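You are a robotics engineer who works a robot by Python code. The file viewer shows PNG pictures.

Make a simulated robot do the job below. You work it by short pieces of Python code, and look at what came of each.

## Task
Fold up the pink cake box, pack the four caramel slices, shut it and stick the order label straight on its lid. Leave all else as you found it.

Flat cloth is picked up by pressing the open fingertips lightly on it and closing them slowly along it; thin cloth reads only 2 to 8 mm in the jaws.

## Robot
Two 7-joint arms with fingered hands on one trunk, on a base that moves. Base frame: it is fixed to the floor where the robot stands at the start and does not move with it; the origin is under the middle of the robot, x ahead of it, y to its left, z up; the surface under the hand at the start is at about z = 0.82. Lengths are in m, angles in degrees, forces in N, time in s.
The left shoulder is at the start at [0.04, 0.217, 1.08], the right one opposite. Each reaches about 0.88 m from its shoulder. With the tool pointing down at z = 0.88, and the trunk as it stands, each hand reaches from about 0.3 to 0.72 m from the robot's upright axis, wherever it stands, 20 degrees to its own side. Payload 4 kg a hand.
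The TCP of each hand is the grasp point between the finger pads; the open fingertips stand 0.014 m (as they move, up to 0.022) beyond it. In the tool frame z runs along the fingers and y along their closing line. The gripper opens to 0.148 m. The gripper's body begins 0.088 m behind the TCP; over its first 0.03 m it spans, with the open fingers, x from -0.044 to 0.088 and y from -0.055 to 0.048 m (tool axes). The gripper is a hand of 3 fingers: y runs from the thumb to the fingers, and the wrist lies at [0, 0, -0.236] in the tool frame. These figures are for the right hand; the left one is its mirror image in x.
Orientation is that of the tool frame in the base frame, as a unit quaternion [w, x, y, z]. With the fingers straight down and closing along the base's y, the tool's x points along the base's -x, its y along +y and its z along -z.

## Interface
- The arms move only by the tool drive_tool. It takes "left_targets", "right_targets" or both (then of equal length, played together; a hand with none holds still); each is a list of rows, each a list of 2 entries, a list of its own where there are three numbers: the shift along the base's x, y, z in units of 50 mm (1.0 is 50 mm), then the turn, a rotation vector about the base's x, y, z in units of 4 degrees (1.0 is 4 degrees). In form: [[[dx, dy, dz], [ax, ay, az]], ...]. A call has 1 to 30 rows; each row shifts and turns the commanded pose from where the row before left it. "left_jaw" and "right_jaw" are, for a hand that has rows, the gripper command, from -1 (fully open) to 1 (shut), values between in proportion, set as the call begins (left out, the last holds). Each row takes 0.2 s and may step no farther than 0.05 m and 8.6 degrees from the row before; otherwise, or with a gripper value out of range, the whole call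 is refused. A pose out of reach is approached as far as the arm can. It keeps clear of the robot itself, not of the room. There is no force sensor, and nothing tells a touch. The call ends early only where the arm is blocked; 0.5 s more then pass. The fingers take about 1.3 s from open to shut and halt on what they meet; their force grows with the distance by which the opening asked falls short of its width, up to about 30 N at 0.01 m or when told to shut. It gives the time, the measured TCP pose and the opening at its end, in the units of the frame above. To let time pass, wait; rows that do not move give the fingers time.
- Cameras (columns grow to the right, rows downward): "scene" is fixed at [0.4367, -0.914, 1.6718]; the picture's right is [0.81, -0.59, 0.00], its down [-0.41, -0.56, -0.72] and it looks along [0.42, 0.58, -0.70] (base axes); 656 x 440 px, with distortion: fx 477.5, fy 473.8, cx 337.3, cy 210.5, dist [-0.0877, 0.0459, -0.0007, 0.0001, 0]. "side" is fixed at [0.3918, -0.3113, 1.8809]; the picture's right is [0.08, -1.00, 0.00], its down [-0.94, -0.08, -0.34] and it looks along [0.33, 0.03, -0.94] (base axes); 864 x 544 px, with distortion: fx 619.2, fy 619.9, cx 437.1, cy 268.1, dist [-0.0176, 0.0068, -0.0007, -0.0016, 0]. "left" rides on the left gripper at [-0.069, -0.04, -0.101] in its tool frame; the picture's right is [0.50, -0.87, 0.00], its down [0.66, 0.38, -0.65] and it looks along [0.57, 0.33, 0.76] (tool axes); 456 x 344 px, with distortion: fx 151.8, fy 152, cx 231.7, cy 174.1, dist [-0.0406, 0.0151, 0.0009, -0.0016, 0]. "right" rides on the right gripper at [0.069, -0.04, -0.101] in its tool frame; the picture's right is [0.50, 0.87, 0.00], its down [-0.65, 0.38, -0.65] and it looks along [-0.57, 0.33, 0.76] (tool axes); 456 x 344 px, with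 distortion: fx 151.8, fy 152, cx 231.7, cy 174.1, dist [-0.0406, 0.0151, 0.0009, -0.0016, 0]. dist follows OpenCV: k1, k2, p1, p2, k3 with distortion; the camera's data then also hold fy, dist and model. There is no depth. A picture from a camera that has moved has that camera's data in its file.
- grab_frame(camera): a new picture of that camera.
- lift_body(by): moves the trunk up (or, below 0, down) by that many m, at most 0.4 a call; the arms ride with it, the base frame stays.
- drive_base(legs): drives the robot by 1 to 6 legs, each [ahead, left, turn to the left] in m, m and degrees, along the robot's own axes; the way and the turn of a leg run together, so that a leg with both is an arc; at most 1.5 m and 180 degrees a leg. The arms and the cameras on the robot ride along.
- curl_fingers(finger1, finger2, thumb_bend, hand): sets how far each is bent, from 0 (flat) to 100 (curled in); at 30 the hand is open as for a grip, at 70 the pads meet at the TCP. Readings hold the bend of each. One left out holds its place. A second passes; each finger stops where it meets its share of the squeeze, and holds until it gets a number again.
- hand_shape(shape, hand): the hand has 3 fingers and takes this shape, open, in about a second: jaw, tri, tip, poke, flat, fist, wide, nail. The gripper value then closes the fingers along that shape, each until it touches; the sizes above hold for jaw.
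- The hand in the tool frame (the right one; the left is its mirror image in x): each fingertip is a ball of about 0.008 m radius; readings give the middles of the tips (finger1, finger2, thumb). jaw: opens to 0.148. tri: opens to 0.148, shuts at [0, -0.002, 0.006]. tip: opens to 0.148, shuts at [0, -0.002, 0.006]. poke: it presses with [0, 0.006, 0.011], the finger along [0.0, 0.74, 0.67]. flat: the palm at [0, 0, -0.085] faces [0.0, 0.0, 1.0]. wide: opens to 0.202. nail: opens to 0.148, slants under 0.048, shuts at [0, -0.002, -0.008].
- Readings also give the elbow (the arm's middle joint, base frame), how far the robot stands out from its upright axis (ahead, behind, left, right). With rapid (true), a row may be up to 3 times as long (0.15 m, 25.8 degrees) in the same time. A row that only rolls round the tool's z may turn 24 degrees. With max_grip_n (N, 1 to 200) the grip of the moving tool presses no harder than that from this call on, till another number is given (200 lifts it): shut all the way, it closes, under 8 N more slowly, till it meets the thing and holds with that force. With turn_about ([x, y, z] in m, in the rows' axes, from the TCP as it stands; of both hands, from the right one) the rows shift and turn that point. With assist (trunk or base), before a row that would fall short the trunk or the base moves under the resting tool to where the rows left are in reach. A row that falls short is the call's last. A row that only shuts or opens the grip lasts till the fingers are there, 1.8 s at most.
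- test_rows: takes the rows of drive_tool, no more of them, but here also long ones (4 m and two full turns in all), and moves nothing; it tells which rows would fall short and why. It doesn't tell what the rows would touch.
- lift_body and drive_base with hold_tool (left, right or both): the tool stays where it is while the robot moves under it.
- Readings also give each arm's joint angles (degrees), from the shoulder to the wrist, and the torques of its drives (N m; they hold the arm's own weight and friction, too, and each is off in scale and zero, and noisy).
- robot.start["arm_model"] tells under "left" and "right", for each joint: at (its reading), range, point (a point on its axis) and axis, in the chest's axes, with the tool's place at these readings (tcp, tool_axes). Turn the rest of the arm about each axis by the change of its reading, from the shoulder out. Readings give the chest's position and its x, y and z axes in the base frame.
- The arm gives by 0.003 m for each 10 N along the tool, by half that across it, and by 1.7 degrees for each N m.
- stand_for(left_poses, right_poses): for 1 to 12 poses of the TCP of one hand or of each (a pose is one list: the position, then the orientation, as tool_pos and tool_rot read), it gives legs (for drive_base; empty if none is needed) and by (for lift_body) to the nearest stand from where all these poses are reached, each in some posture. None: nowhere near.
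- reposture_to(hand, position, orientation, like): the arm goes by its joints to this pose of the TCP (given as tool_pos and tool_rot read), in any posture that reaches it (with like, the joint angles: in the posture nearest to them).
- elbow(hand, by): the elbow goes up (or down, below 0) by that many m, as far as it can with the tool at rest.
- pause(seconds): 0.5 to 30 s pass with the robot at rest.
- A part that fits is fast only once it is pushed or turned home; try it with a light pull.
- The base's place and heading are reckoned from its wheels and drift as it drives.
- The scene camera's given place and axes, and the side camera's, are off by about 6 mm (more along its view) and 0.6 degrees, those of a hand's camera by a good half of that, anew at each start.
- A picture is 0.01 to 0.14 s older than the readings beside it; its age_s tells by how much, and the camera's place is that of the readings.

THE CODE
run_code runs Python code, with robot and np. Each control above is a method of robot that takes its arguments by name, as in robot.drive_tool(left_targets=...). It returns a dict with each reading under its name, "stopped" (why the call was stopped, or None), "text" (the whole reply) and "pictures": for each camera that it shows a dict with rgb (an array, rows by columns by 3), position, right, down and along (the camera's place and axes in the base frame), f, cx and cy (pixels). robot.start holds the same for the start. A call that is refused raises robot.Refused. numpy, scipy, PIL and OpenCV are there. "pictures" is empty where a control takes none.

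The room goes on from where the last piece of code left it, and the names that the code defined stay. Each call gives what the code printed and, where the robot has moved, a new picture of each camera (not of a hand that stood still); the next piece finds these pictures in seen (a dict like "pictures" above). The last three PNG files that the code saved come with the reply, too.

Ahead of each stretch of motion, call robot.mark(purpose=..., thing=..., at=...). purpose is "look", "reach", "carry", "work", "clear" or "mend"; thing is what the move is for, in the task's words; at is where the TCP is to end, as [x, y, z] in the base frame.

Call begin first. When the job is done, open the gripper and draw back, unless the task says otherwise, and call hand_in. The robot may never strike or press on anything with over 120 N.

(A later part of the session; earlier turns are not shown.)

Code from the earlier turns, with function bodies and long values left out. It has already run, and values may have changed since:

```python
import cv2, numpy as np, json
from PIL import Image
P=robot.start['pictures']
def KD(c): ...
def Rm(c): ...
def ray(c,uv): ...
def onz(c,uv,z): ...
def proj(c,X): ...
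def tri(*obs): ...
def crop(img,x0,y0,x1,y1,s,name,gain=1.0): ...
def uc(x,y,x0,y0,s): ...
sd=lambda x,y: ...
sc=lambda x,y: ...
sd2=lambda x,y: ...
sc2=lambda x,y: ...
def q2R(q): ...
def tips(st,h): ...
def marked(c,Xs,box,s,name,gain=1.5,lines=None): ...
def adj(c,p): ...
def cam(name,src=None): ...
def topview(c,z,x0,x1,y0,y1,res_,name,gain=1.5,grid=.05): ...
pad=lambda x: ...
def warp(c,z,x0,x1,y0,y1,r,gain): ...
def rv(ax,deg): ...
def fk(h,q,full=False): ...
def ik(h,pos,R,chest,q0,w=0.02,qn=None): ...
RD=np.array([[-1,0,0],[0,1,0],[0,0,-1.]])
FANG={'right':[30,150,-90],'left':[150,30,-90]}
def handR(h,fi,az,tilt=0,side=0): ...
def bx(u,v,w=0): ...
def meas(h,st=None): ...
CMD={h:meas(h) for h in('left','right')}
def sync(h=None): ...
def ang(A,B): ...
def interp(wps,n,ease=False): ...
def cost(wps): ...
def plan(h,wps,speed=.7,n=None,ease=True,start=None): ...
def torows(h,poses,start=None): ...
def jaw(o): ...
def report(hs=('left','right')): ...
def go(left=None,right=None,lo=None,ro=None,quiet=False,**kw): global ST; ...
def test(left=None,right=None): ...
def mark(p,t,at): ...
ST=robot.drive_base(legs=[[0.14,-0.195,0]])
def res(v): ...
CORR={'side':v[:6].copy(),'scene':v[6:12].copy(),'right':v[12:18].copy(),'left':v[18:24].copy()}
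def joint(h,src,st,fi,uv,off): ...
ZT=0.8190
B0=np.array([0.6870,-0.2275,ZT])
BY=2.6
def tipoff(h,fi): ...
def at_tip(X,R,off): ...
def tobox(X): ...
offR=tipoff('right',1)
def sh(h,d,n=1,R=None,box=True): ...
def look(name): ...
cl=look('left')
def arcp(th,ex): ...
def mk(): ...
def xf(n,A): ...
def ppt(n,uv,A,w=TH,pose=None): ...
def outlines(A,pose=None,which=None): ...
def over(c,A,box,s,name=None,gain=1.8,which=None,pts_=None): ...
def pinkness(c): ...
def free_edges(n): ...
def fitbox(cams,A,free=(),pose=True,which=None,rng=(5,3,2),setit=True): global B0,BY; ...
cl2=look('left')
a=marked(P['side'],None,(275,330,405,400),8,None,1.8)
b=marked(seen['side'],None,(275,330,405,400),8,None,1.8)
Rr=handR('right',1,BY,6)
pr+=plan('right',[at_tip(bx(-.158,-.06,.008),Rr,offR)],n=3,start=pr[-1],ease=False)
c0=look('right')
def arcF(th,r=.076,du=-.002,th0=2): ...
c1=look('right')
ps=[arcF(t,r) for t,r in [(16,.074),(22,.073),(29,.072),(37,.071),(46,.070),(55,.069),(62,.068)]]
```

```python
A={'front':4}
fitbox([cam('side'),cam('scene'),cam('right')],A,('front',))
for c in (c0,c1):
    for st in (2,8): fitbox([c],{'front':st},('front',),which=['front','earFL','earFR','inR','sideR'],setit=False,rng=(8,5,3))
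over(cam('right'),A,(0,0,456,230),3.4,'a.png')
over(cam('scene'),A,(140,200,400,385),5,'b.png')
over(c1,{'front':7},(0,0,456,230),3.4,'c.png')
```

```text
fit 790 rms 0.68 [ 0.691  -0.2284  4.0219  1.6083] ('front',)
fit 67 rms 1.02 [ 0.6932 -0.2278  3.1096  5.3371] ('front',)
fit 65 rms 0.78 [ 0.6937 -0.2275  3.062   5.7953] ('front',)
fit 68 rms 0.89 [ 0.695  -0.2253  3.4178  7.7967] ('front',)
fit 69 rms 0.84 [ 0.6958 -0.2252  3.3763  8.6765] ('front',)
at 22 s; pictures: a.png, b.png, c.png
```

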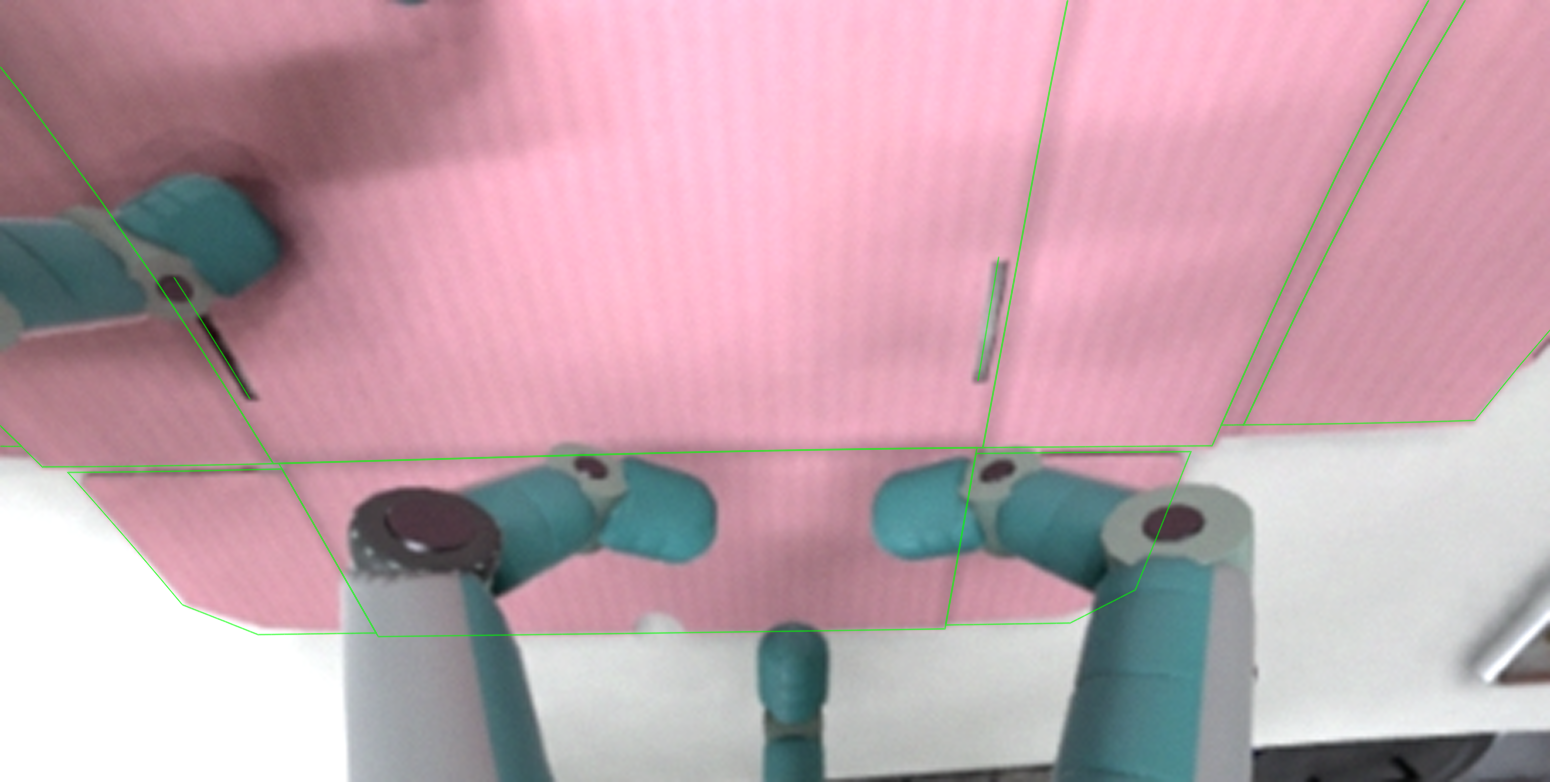

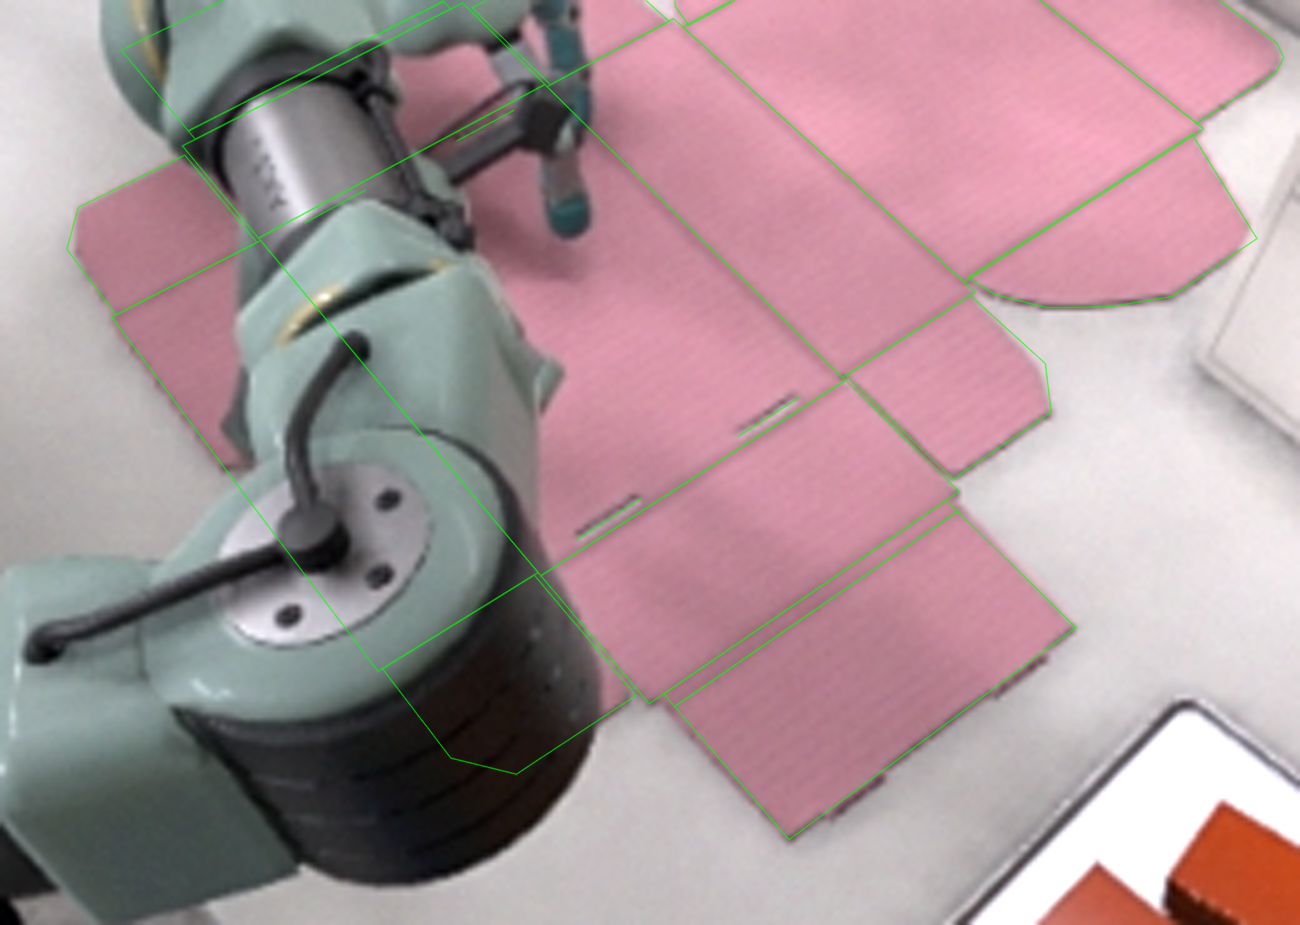

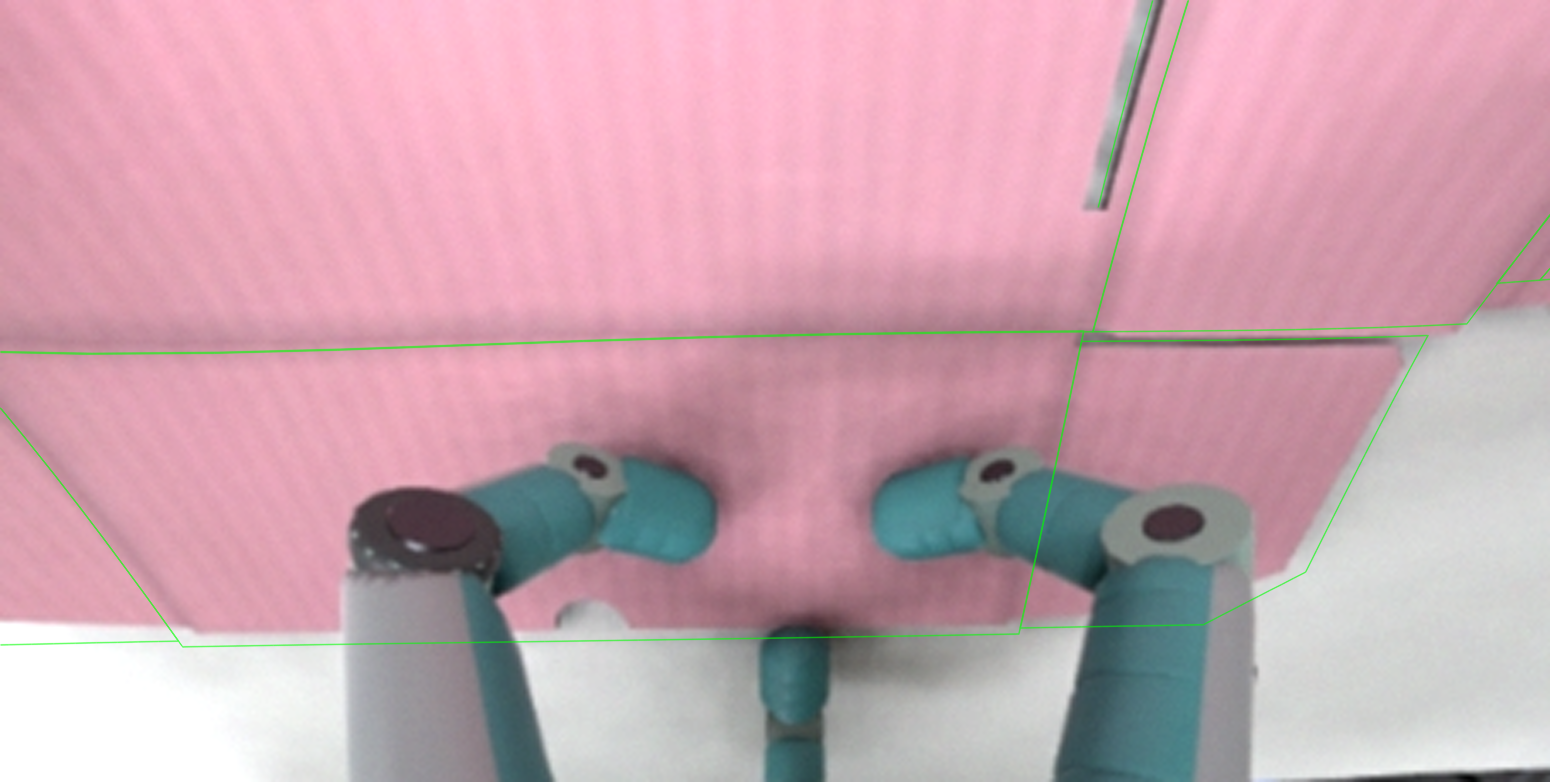

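```python
c=cam('side',P); g=c['rgb'].astype(float).mean(2); E=[]
for x in list(range(155,262,6))+list(range(445,715,8)):
    y0=int(round(479-(x-150)*(479-433)/(722-150))); col=g[y0-7:y0+8,x]; d=np.diff(col); j=np.argmin(d)
    w=np.clip(-d[max(j-1,0):j+2],0,None); yy=y0-7+.5+(np.arange(max(j-1,0),j+2)[:len(w)]*w).sum()/w.sum()
    E.append(onz(c,(x,yy),ZT)[:2])
E=np.array(E); k=np.polyfit(E[:,1],E[:,0],1); print(k,np.degrees(np.arctan(-k[0])),np.abs(np.polyval(k,E[:,1])-E[:,0]).max())
TY=np.degrees(np.arctan(-k[0])); TN=np.array([np.cos(np.radians(TY)),np.sin(np.radians(TY))]); TD=k[1]*TN[0]; print(TY,TD)
Rr=handR('right',1,BY,32)
pr=plan('right',[at_tip(bx(-.182,-.06,.035),Rr,offR)],speed=.7)
p2=plan('right',[at_tip(bx(-.182,-.06,-.012),Rr,offR)],n=2,start=pr[-1])
test(None,pr+p2)
```

```text
[-0.16206575  0.37866522] 9.205644241111845 0.00069789555851546
9.205644241111845 0.3737882050819753
right hand would fall short: row 5 (row 5: joint 4 at its end (1 is at the shoulder); short by 0.004 m and 1.0 degrees; another posture of the arm reaches the last pose; with assist the robot looks for a place from which the rows are in reach)
right fingertips at the last pose, as now bent (base frame): [[0.552, -0.324, 0.829], [0.514, -0.301, 0.806], [0.548, -0.274, 0.83]]
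at 22 s; pictures: scene, side
```

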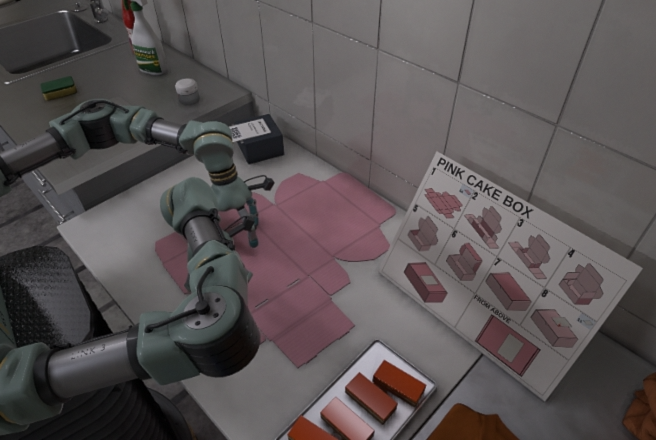

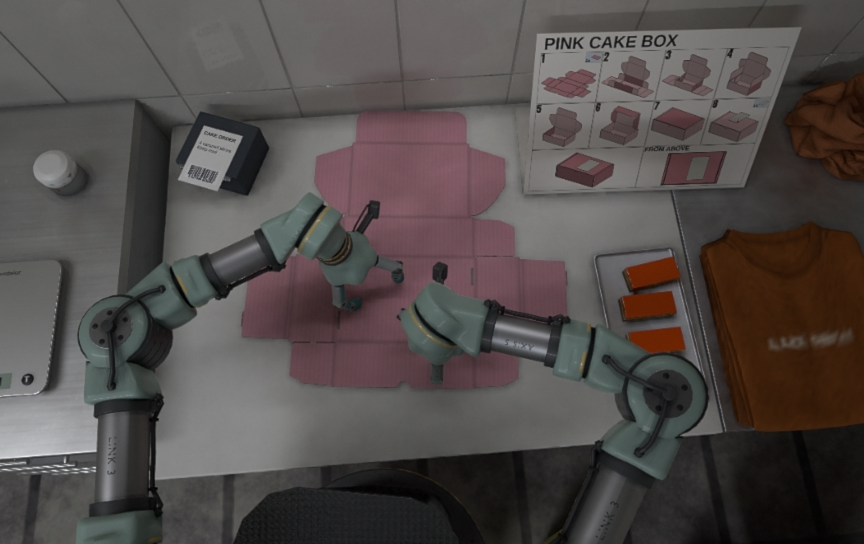

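```python
mark('mend','cake box blank to the table edge',bx(-.14,-.06,.04))
ST=robot.hand_shape(shape='jaw',hand='right')
def joff(h,fi,o):
    r=.008+(o/.148)*.074; a=np.radians(FANG[h][fi]); return np.array([r*np.cos(a),r*np.sin(a),.006])
offR=joff('right',1,.08); Rr=handR('right',1,BY,20)
pr=plan('right',[at_tip(bx(-.178,-.06,.03),Rr,offR)],speed=.4)
go(sh('left',[0,0,.003],2),pr,ro=.08)
BOXL=(CMD['left'][0].copy(),CMD['left'][1].copy())
p_before={h:meas(h) for h in CMD}; cmd_before=dict(CMD); od0=ST['robot x, y, heading']
mark('carry','cake box blank',[.57,-.15,.84])
ST=robot.drive_base(legs=[[-0.153,-0.031,5.2]])
od1=ST['robot x, y, heading']; print(ST['stopped'],od0,od1)
def ride(od0,od1):
    global B0,BY
    Rz=rv([0,0,1],od1[2]-od0[2]); a=np.r_[od0[:2],0]; b=np.r_[od1[:2],0]
    for h in CMD: CMD[h]=(Rz@(CMD[h][0]-a)+b,Rz@CMD[h][1])
    return Rz,a,b
Rz,a_,b_=ride(od0,od1); B0=Rz@(B0-a_)+b_; BY+=od1[2]-od0[2]; print(B0,BY)
report()
```

```text
left pos [ 0.7161 -0.1641  0.8442] err [ 1.7 -1.3  3.4] ang 0.2 open 0.0808 bend [49.0, 48.0, 48.0] q [89.9, 19.2, -90.8, 75.7, -109.1, 91.1, -58.6] 
   tips [[-0.0414, 0.0239, 0.0041], [0.042, 0.0248, 0.0058], [-0.0003, -0.0485, 0.0064]] tq [13.53, 1.26, 2.61, 1.47, 0.23, 0.35, -0.19]
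right pos [ 0.5616 -0.2974  0.8692] err [ 1.   0.3 -1.9] ang 0.6 open 0.0709 bend [54.0, 54.0, 49.0] q [101.4, 31.9, -100.4, 133.6, -136.9, 99.5, 8.9] 
   tips [[0.0325, 0.0191, 0.0037], [-0.0315, 0.0192, 0.0029], [-0.0002, -0.046, 0.0057]] tq [11.65, -1.27, 3.85, -0.16, -0.03, -0.15, 0.01]
None [0.1344, -0.1969, 0.1] [-0.0149, -0.2317, 4.9]
[ 0.54237424 -0.21654082  0.819     ] 8.821915510412678
left pos [ 0.5573 -0.1523  0.8452] err [-3.  -3.1  4.4] ang 0.6 open 0.0822 bend [49.0, 46.0, 48.0] q [90.0, 19.2, -90.9, 75.9, -109.0, 91.4, -58.7] 
   tips [[-0.0423, 0.0229, 0.0058], [0.0453, 0.0249, 0.0062], [-0.0003, -0.0485, 0.0064]] tq [14.63, 1.42, 3.66, 1.04, -0.31, -0.92, -0.14]
right pos [ 0.4164 -0.2972  0.871 ] err [-1.8 -0.7 -0.1] ang 0.3 open 0.0798 bend [48.0, 48.0, 48.0] q [101.4, 31.9, -100.4, 133.4, -136.7, 99.4, 8.7] 
   tips [[0.042, 0.0236, 0.0062], [-0.042, 0.0247, 0.0063], [-0.0006, -0.0479, 0.0053]] tq [11.72, -0.94, 3.57, 0.29, -0.1, -0.09, 0.06]
at 26 s; pictures: scene, right, left, side
```

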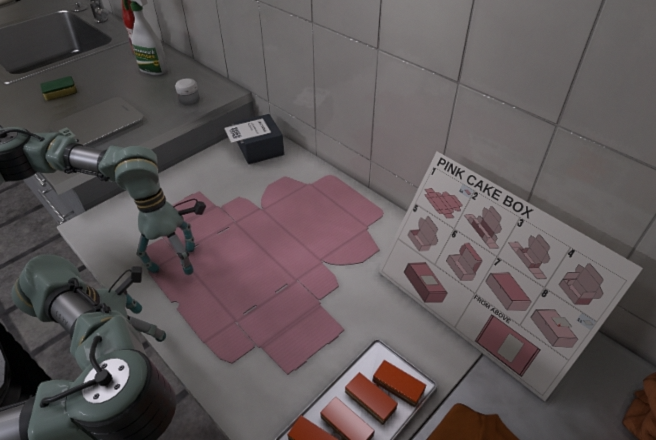

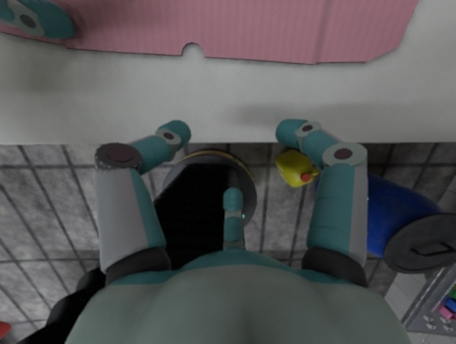

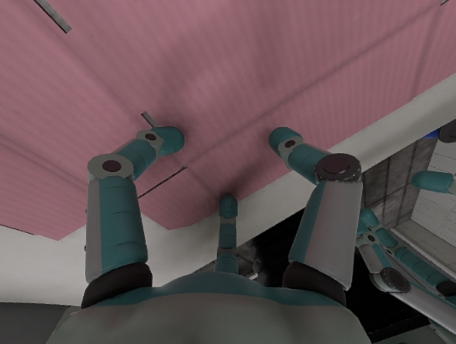

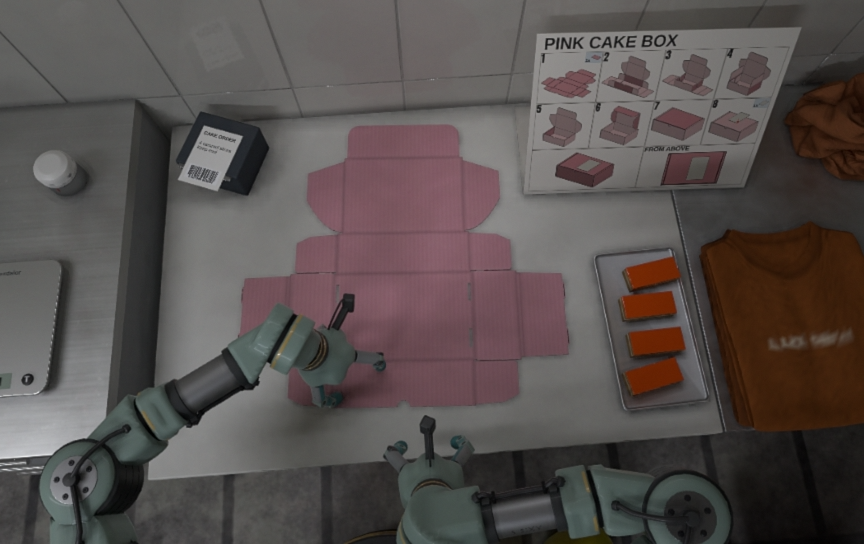

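```python
B0=np.array([.660,-.226,ZT]);BY=2.0;A={}
fitbox([cam('side'),cam('scene')],A,(),rng=(9,6,3,2))
for h in('left','right'): fitbox([cam(h)],{},(),setit=False,rng=(9,6,3))
TT=np.vstack([tips(ST,'left'),tips(ST,'right')])
a=marked(cam('side'),TT,(300,320,490,480),4.5,None,2);b=marked(cam('scene'),TT,(70,200,230,360),4.5,None,2)
Image.fromarray(np.hstack([a,b])).save('a.png')
over(cam('right'),A,(0,0,456,230),3.4,'b.png',pts_=np.r_[[[TD/TN[0]-TN[1]/TN[0]*y,y,ZT] for y in np.arange(-.6,0,.03)]])
print(tobox(TT).round(3))
```

```text
fit 828 rms 0.60 [ 0.6595 -0.2268  5.8134] ()
fit 93 rms 1.05 [ 0.6559 -0.2282  5.6401] ()
fit 83 rms 1.07 [ 0.6574 -0.2303  5.7213] ()
[[-0.053  0.106  0.014]
 [-0.14   0.106  0.014]
 [-0.092  0.036  0.032]
 [-0.222 -0.085  0.054]
 [-0.293 -0.048  0.029]
 [-0.227 -0.002  0.055]]
at 26 s; pictures: a.png, b.png
```

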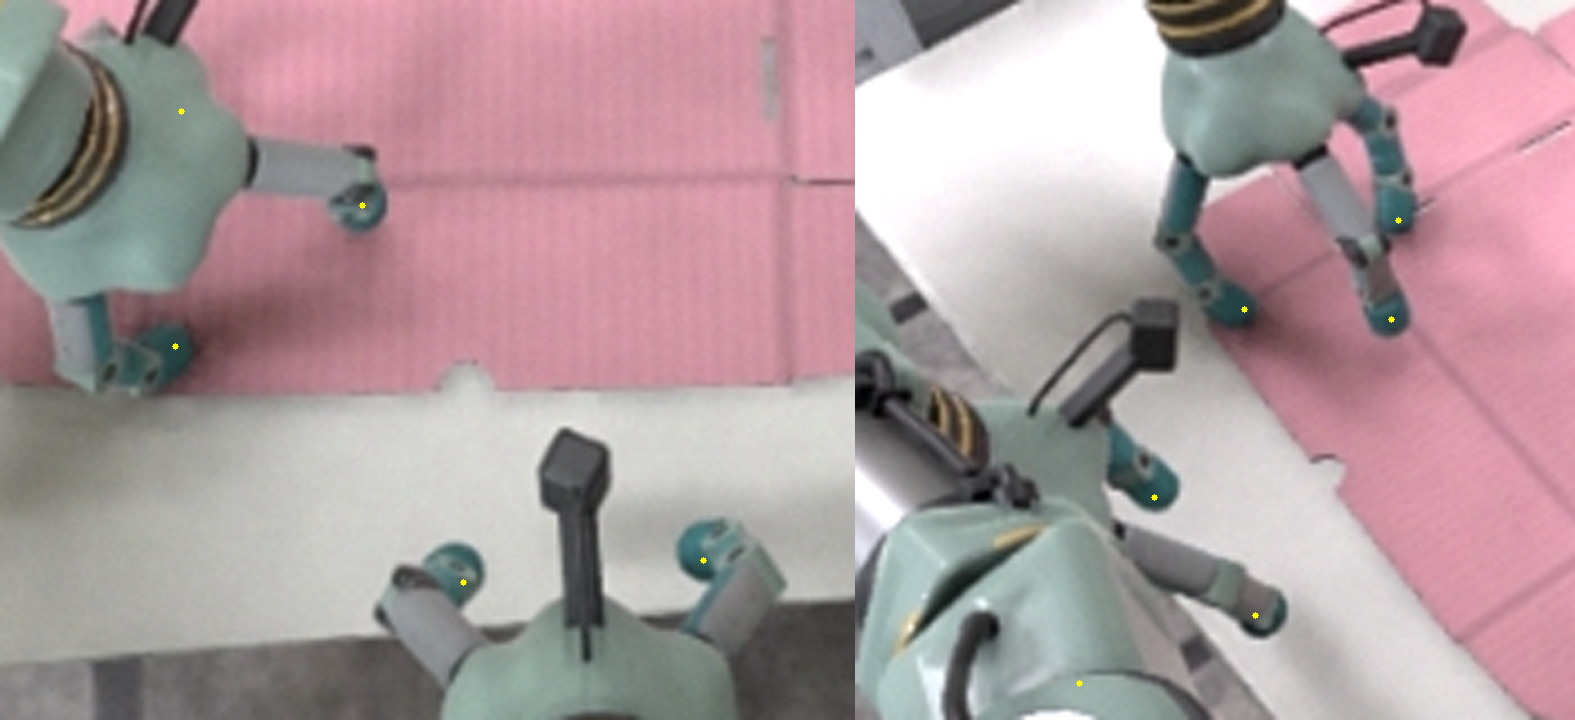

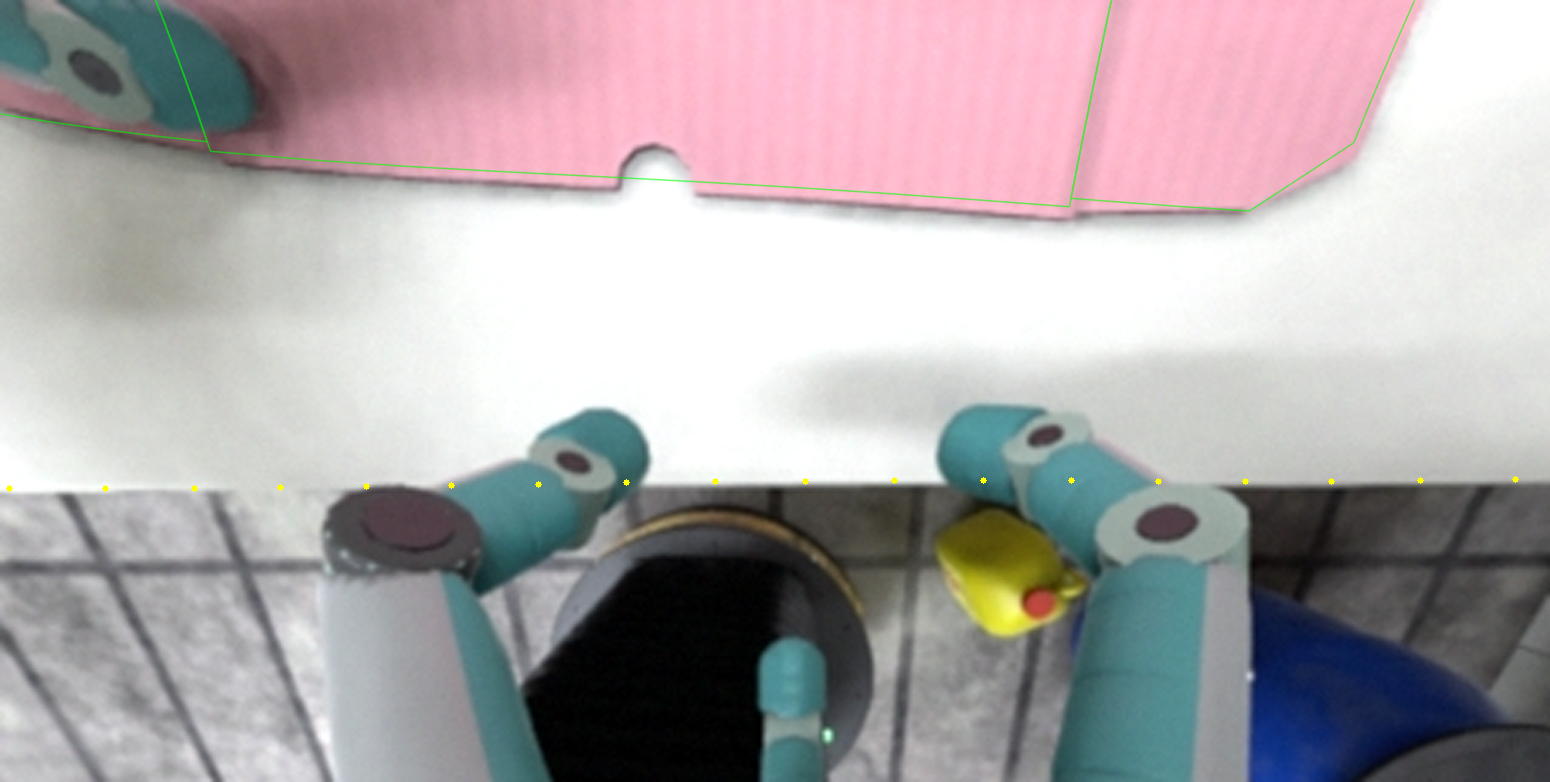

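```python
def shiftcams(d):
    global TD,B0
    d=np.array(d,float)
    for k in('side','scene'): CORR[k][3:6]+=Rm(P[k])@d
    TD+=TN@d[:2]; B0=B0+d
shiftcams([-.002,-.001,0])
Rl=rv([0,0,1],BY)@RD
pa=bx(-.040,.05,.0135)
pl=plan('left',[(CMD['left'][0]+[.005,0,.018],CMD['left'][1]),(pa+[0,0,.018],Rl),(pa,Rl)],n=8)
Ct=np.array([0,-.216,ZT]); Ct[0]=(TD+.156-.033-TN[1]*Ct[1])/TN[0]; print(Ct)
Rl2=rv([0,0,1],TY)@RD; pb=Ct+rv([0,0,1],TY)@np.array([-.04,.05,.0135])
pd=plan('left',[(pb,Rl2)],n=10,start=pl[-1])
test(pl+pd)
```

```text
[ 0.5361142 -0.216      0.819    ]
every row is in reach
left fingertips at the last pose, as now bent (base frame): [[0.523, -0.146, 0.83], [0.437, -0.158, 0.831], [0.493, -0.223, 0.83]]
at 26 s; pictures: scene, side
```

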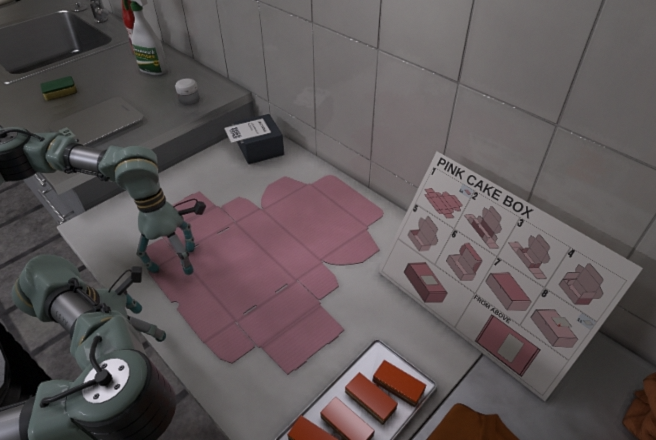

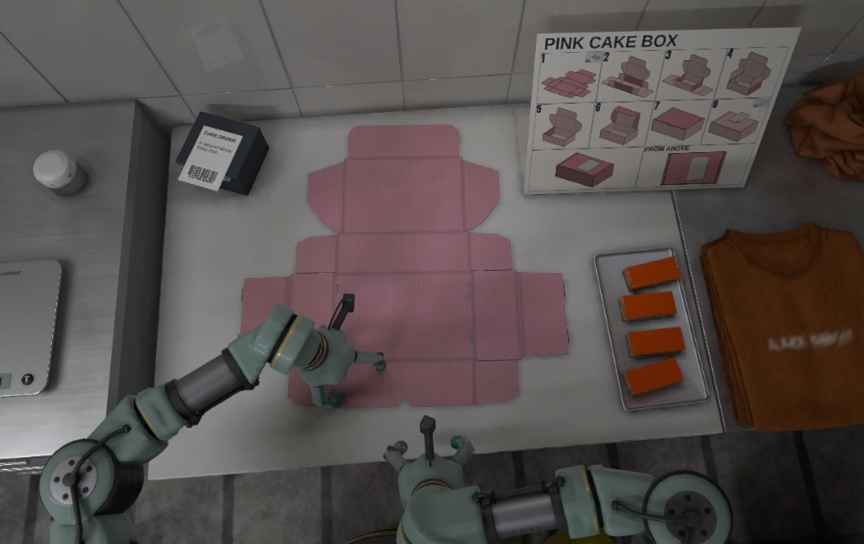

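```python
mark('mend','cake box blank',pa)
go(pl,lo=.148)
mark('carry','cake box blank to the table edge',pb)
go(pd[:5])
d=CMD['left'][0]-pa; B0=B0+d*[1,1,0]; BY+=1.7
fitbox([cam('side') if False else look('side'),look('scene')],A,(),rng=(12,8,5,3,2)); print(d)
```

```text
left pos [ 0.6094 -0.1856  0.837 ] err [-3.2 -3.5  4.5] ang 0.6 open 0.148 bend [30.0, 30.0, 30.0] q [93.6, -3.8, -102.6, 40.6, -109.7, 102.2, -77.2] 
   tips [[-0.0705, 0.0404, 0.0062], [0.0709, 0.0411, 0.0059], [-0.0003, -0.0816, 0.006]] tq [20.0, 2.04, 4.09, 0.81, 0.27, -0.14, -0.03]
left pos [ 0.5468 -0.1794  0.8361] err [-3.8 -1.8  3.6] ang 0.3 open 0.1467 bend [30.0, 30.0, 30.0] q [95.1, 7.6, -100.5, 70.8, -112.6, 99.3, -55.5] 
   tips [[-0.0711, 0.0408, 0.0044], [0.0709, 0.0411, 0.0059], [-0.0003, -0.0816, 0.006]] tq [18.34, 0.79, 5.55, 0.81, 0.37, -0.1, -0.11]
fit 104 rms 1.08 [ 0.5769 -0.2284  8.6968] ()
[-0.06200816  0.00453289  0.        ]
at 31 s; pictures: scene, left, side
```

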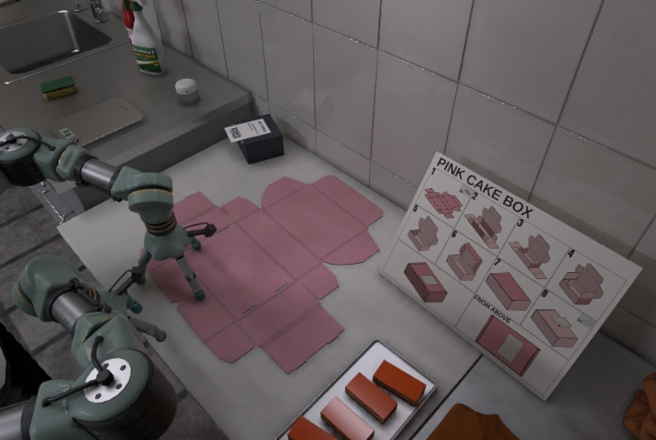

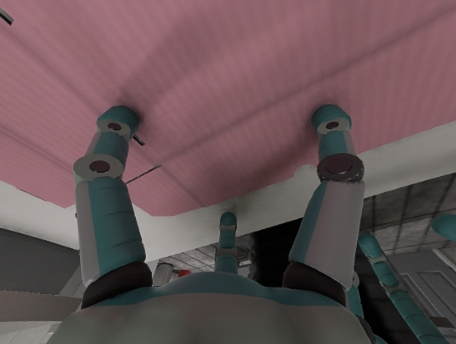

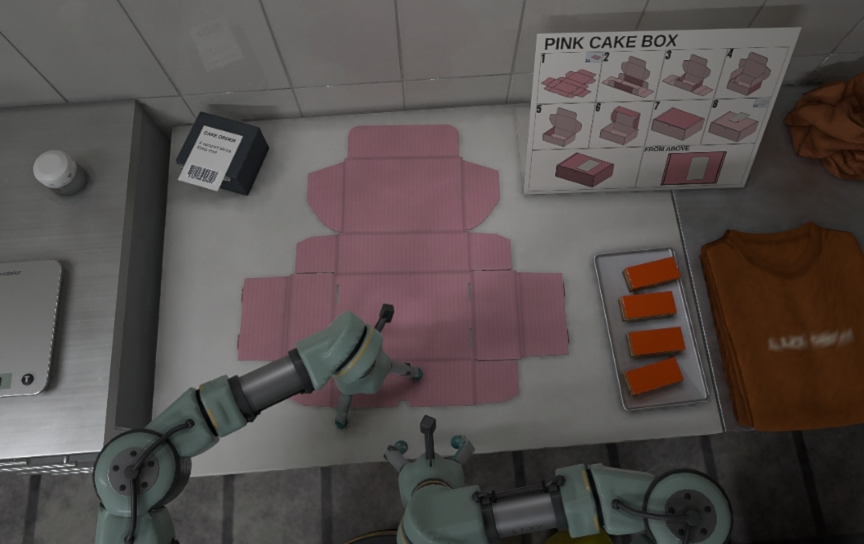

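```python
B0=np.array([.6575,-.2278,ZT]);BY=5.8
fitbox([cam('side'),cam('scene')],A,())
sync('left')
Rl=rv([0,0,1],BY)@RD
pa=bx(-.040,.05,.0140)
pl=plan('left',[(CMD['left'][0]+[.015,0,.008],CMD['left'][1]),(pa+[-.005,0,.01],Rl),(pa,Rl)],n=5)
mark('mend','cake box blank',pa)
go(pl)
```

```text
fit 822 rms 0.58 [ 0.6575 -0.2279  5.8552] ()
left pos [ 0.6132 -0.1835  0.8349] err [ 0.6 -1.3  1.9] ang 0.1 open 0.1464 bend [30.0, 29.0, 31.0] q [93.4, -4.3, -103.4, 38.5, -108.5, 101.4, -78.5] 
   tips [[-0.0699, 0.0417, 0.0054], [0.0716, 0.0422, 0.0046], [-0.0002, -0.0823, 0.0045]] tq [17.01, 0.89, 3.0, 0.04, 0.14, -0.64, -0.09]
at 33 s; pictures: scene, left, side
```

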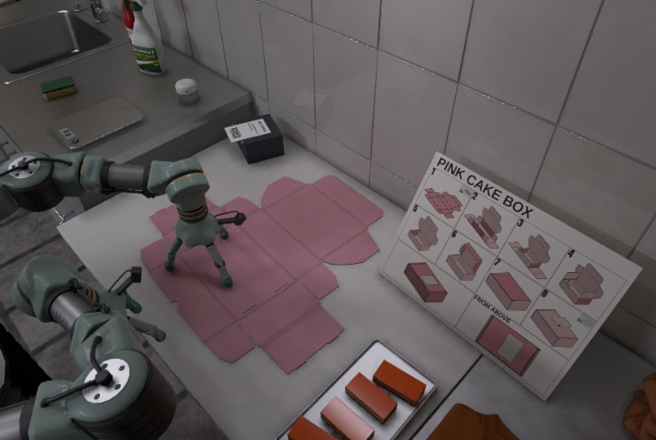

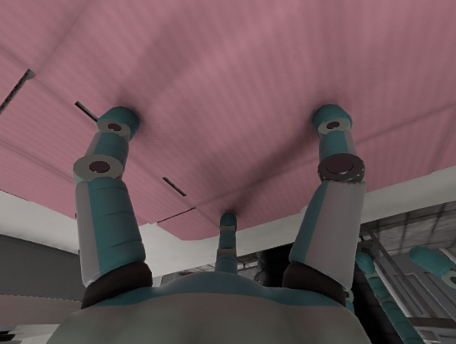

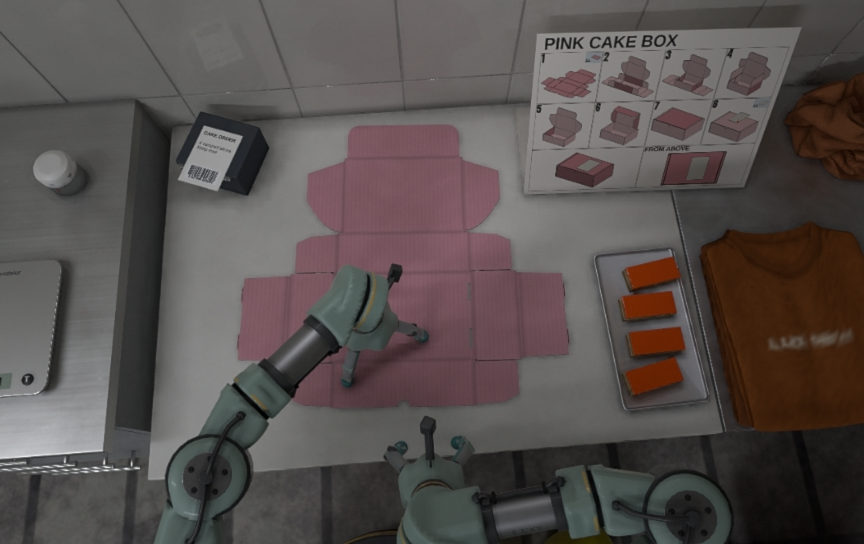

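```python
pb=Ct+rv([0,0,1],TY)@np.array([-.04,.05,.0132])
pd=plan('left',[(pa+[-.001,0,-.0008],Rl),(pb,Rl2)],n=10)
mark('carry','cake box blank to the table edge',pb)
go(pd[:4])
c=look('side'); over(c,A,(220,95,590,460),3,'a.png')
```

```text
left pos [ 0.5679 -0.1787  0.8356] err [1.3 0.2 3.4] ang 0.2 open 0.1465 bend [30.0, 30.0, 31.0] q [95.1, 4.9, -101.8, 62.8, -110.6, 98.8, -61.0] 
   tips [[-0.0729, 0.0417, 0.0054], [0.0707, 0.041, 0.0059], [-0.0002, -0.0823, 0.0045]] tq [15.63, 1.61, 3.87, 1.4, 0.68, 0.27, -0.02]
at 34 s; pictures: scene, left, side, a.png
```

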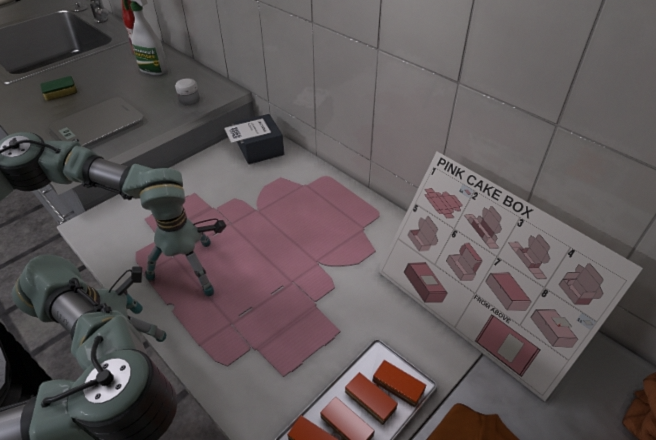

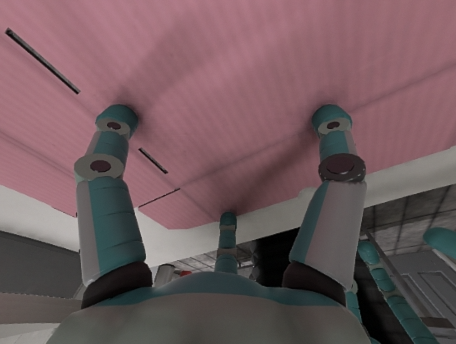

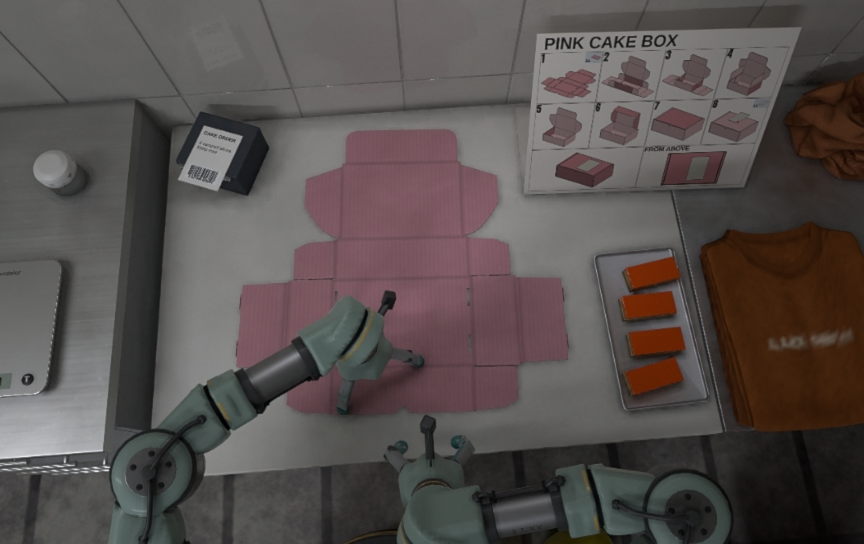

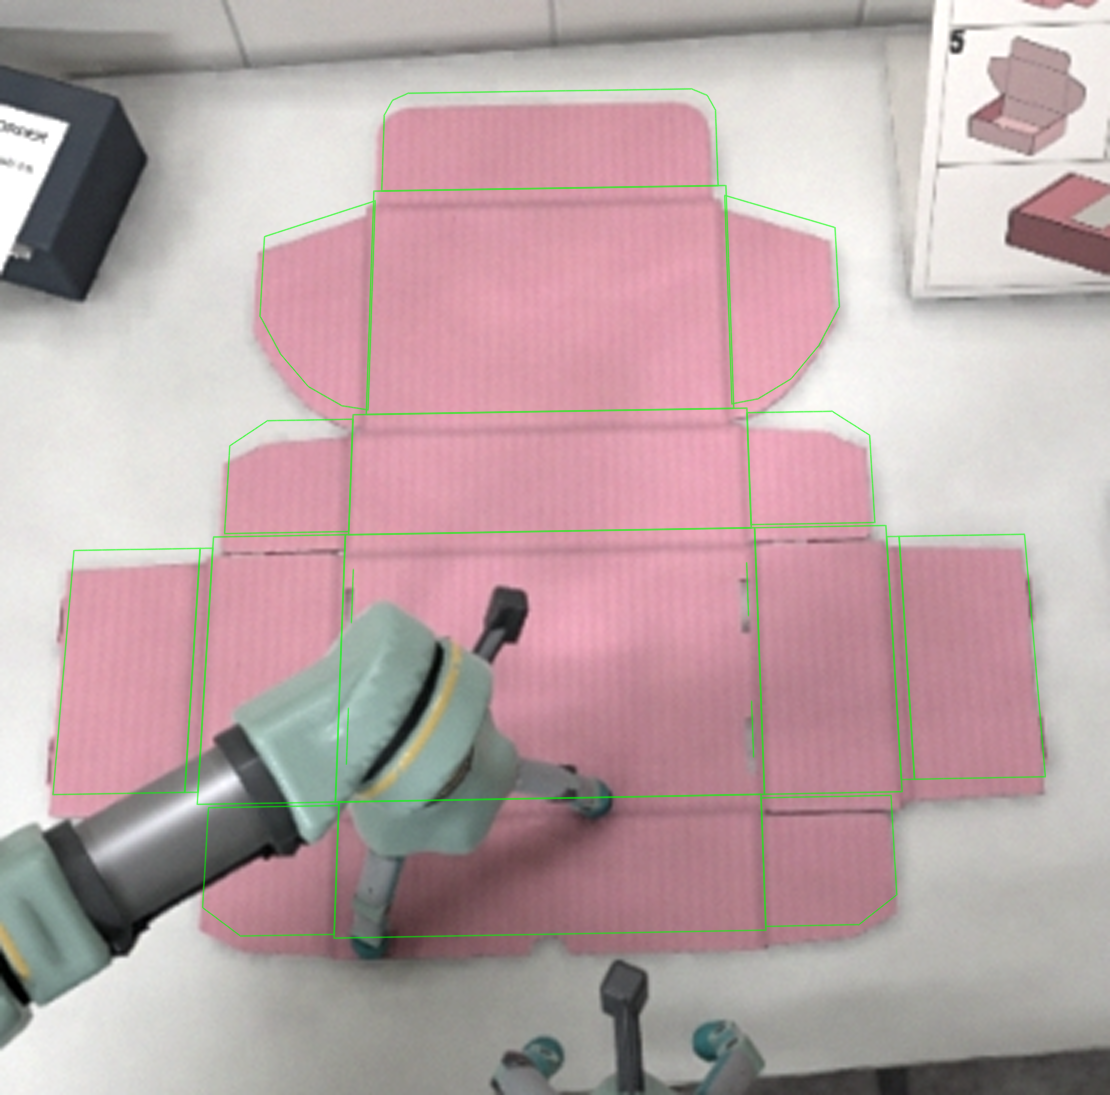

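```python
B0=np.array([.647,-.225,ZT]);BY=6.2
fitbox([cam('side'),cam('scene')],A,(),rng=(6,3,2))
def foff(h,fi): a=np.radians(FANG[h][fi]); return np.array([.04*np.cos(a),.04*np.sin(a),.015])
Hl=handR('left',1,BY,35); Hr=handR('right',1,BY,35)
pl=plan('left',[(CMD['left'][0]+[0,.005,.03],CMD['left'][1]),at_tip(bx(.085,.24,.04),Hl,foff('left',1)),at_tip(bx(.092,.24,.02),Hl,foff('left',1))],speed=.6)
pr=plan('right',[at_tip(bx(.07,-.24,.045),Hr,foff('right',1)),at_tip(bx(.092,-.24,.02),Hr,foff('right',1))],n=len(pl))
print(len(pl),cost([CMD['right']]+pr)/len(pr)); test(pl,pr)
```

```text
fit 845 rms 0.59 [ 0.6468 -0.2269  6.1752] ()
11 0.7516346349540705
every row is in reach
left fingertips at the last pose, as now bent (base frame): [[0.767, 0.099, 0.894], [0.674, 0.017, 0.823], [0.781, -0.043, 0.894]]
right fingertips at the last pose, as now bent (base frame): [[0.815, -0.494, 0.883], [0.751, -0.458, 0.842], [0.805, -0.411, 0.883]]
at 34 s; pictures: scene, side
```

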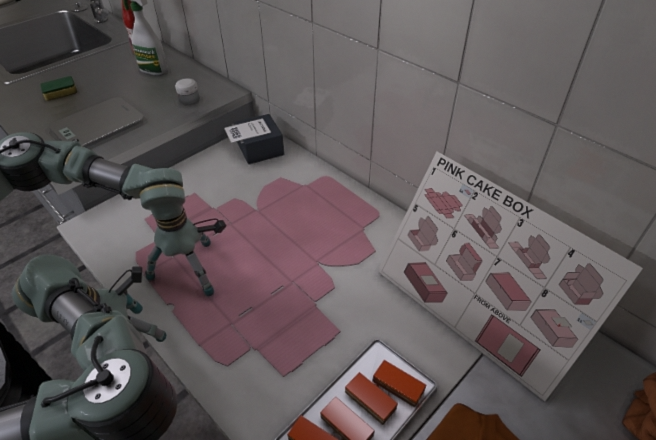

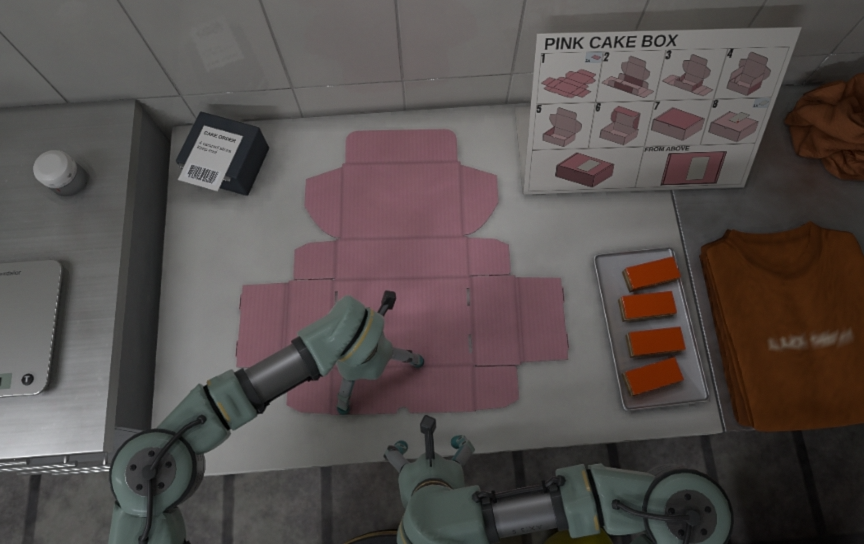

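```python
mark('mend','rear edges of the blank side panels',bx(.092,.24,.02))
sync('right')
go(sh('left',[0,.005,.03],2),quiet=True)
ST=robot.hand_shape(shape='flat',hand='left'); ST=robot.hand_shape(shape='flat',hand='right')
print(ST['left_fingertips'],ST['right_fingertips'],ST['left_bend'])
oL=foff('left',1); oR=foff('right',1)
pl=plan('left',[at_tip(bx(.083,.24,.035),Hl,oL),at_tip(bx(.092,.24,.02),Hl,oL),at_tip(bx(.092,.24,.012),Hl,oL)],n=12)
pr=plan('right',[at_tip(bx(.07,-.24,.04),Hr,oR),at_tip(bx(.092,-.24,.02),Hr,oR),at_tip(bx(.092,-.24,.012),Hr,oR)],n=12)
go(pl,pr)
print(tobox(tips(ST,'left')).round(4),tobox(tips(ST,'right')).round(4))
```

```text
[[-0.0136, 0.0128, 0.0151], [0.0154, 0.0079, 0.0149], [0.0006, 0.0344, -0.0105]] [[0.0168, 0.0138, 0.015], [-0.0182, 0.0103, 0.0152], [0.0007, 0.0287, -0.007]] [61.0, 60.0, 78.0]
left pos [0.7387 0.0237 0.8669] err [ 2.2 -0.5  0.7] ang 0.4 open 0.1419 bend [61.0, 60.0, 78.0] q [89.5, 22.2, -93.2, 57.7, -131.2, 70.1, -35.5] 
   tips [[-0.0122, 0.0132, 0.0147], [0.0154, 0.0079, 0.0149], [0.0006, 0.0344, -0.0105]] tq [20.1, 1.15, 5.31, 1.55, -0.12, -0.61, -0.01]
right pos [ 0.7888 -0.4511  0.8654] err [ 0.6  2.  -0.8] ang 0.3 open 0.0 bend [60.0, 61.0, 77.0] q [90.0, 28.8, -94.8, 51.2, -118.8, 63.1, -50.8] 
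   tips [[0.0126, 0.0129, 0.0153], [-0.0155, 0.0073, 0.0147], [0.0, 0.0341, -0.0109]] tq [16.68, 0.15, 3.19, 0.53, -0.07, -0.4, 0.1]
[[0.1299 0.2568 0.038 ]
 [0.1125 0.2384 0.0258]
 [0.0978 0.2688 0.0464]] [[ 0.1293 -0.2556  0.0364]
 [ 0.1114 -0.2366  0.0246]
 [ 0.0967 -0.2676  0.0456]]
at 40 s; pictures: scene, right, left, side
```

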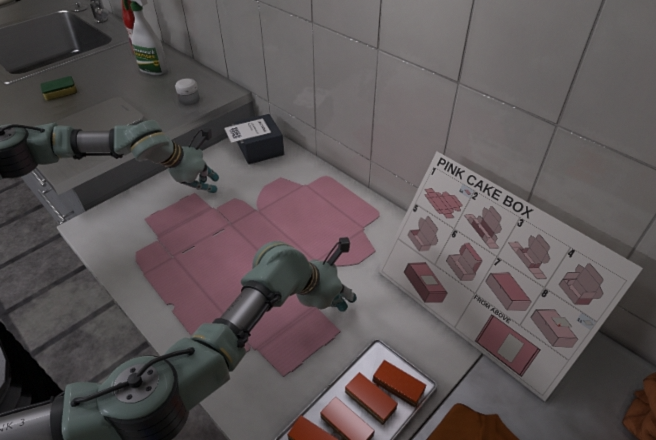

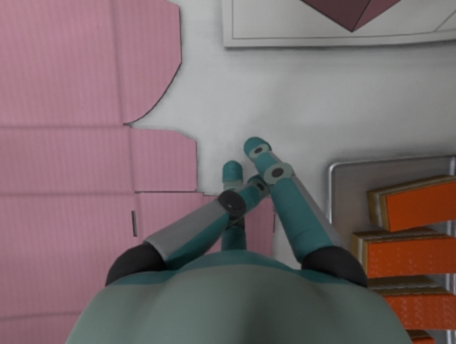

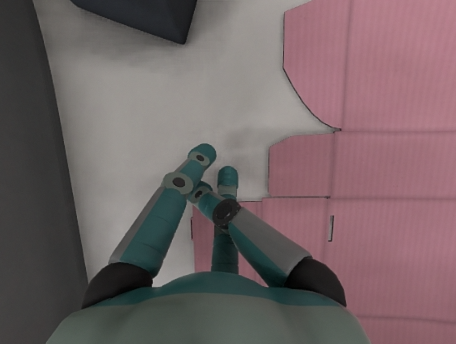

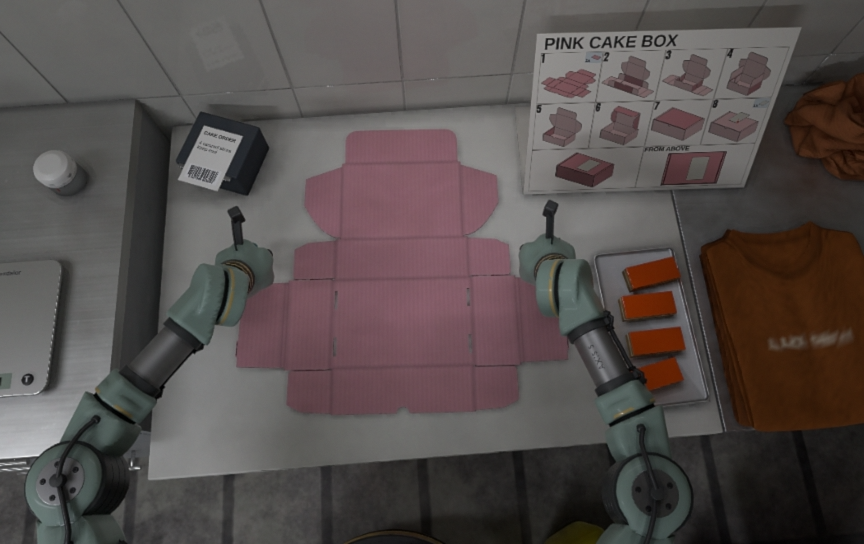

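```python
oL=tipoff('left',1); oR=tipoff('right',1)
Hl=handR('left',1,BY,21); Hr=handR('right',1,BY,21)
pl=plan('left',[at_tip(bx(.089,.24,.018),Hl,oL),at_tip(bx(.087,.24,.0085),Hl,oL)],n=5)
pr=plan('right',[at_tip(bx(.089,-.24,.018),Hr,oR),at_tip(bx(.087,-.24,.0085),Hr,oR)],n=5)
mark('mend','rear edges of the blank side panels',pl[-1][0])
go(pl,pr)
print(tobox(tips(ST,'left')).round(4),tobox(tips(ST,'right')).round(4))
```

```text
left pos [0.7199 0.023  0.8475] err [ 1.7 -0.  -0.1] ang 0.4 open 0.1419 bend [61.0, 61.0, 78.0] q [90.3, 14.6, -94.3, 39.3, -119.5, 81.6, -55.4] 
   tips [[-0.0122, 0.0132, 0.0147], [0.0134, 0.0069, 0.0142], [0.0006, 0.0344, -0.0105]] tq [19.3, 0.81, 3.64, 1.0, 0.2, -0.44, -0.11]
right pos [ 0.7736 -0.4549  0.8488] err [3.7 1.6 1.5] ang 0.1 open 0.0 bend [60.0, 61.0, 77.0] q [90.2, 16.8, -96.1, 23.6, -108.8, 78.6, -76.5] 
   tips [[0.0126, 0.0129, 0.0153], [-0.0135, 0.0076, 0.0148], [0.0, 0.0341, -0.0109]] tq [16.38, -0.79, 1.64, 0.1, 0.18, -0.19, -0.01]
[[0.1085 0.2581 0.0161]
 [0.0905 0.2399 0.0099]
 [0.0793 0.2702 0.0319]] [[ 0.1111 -0.2578  0.0171]
 [ 0.0923 -0.2401  0.0104]
 [ 0.0817 -0.2698  0.0339]]
at 41 s; pictures: scene, right, left, side
```

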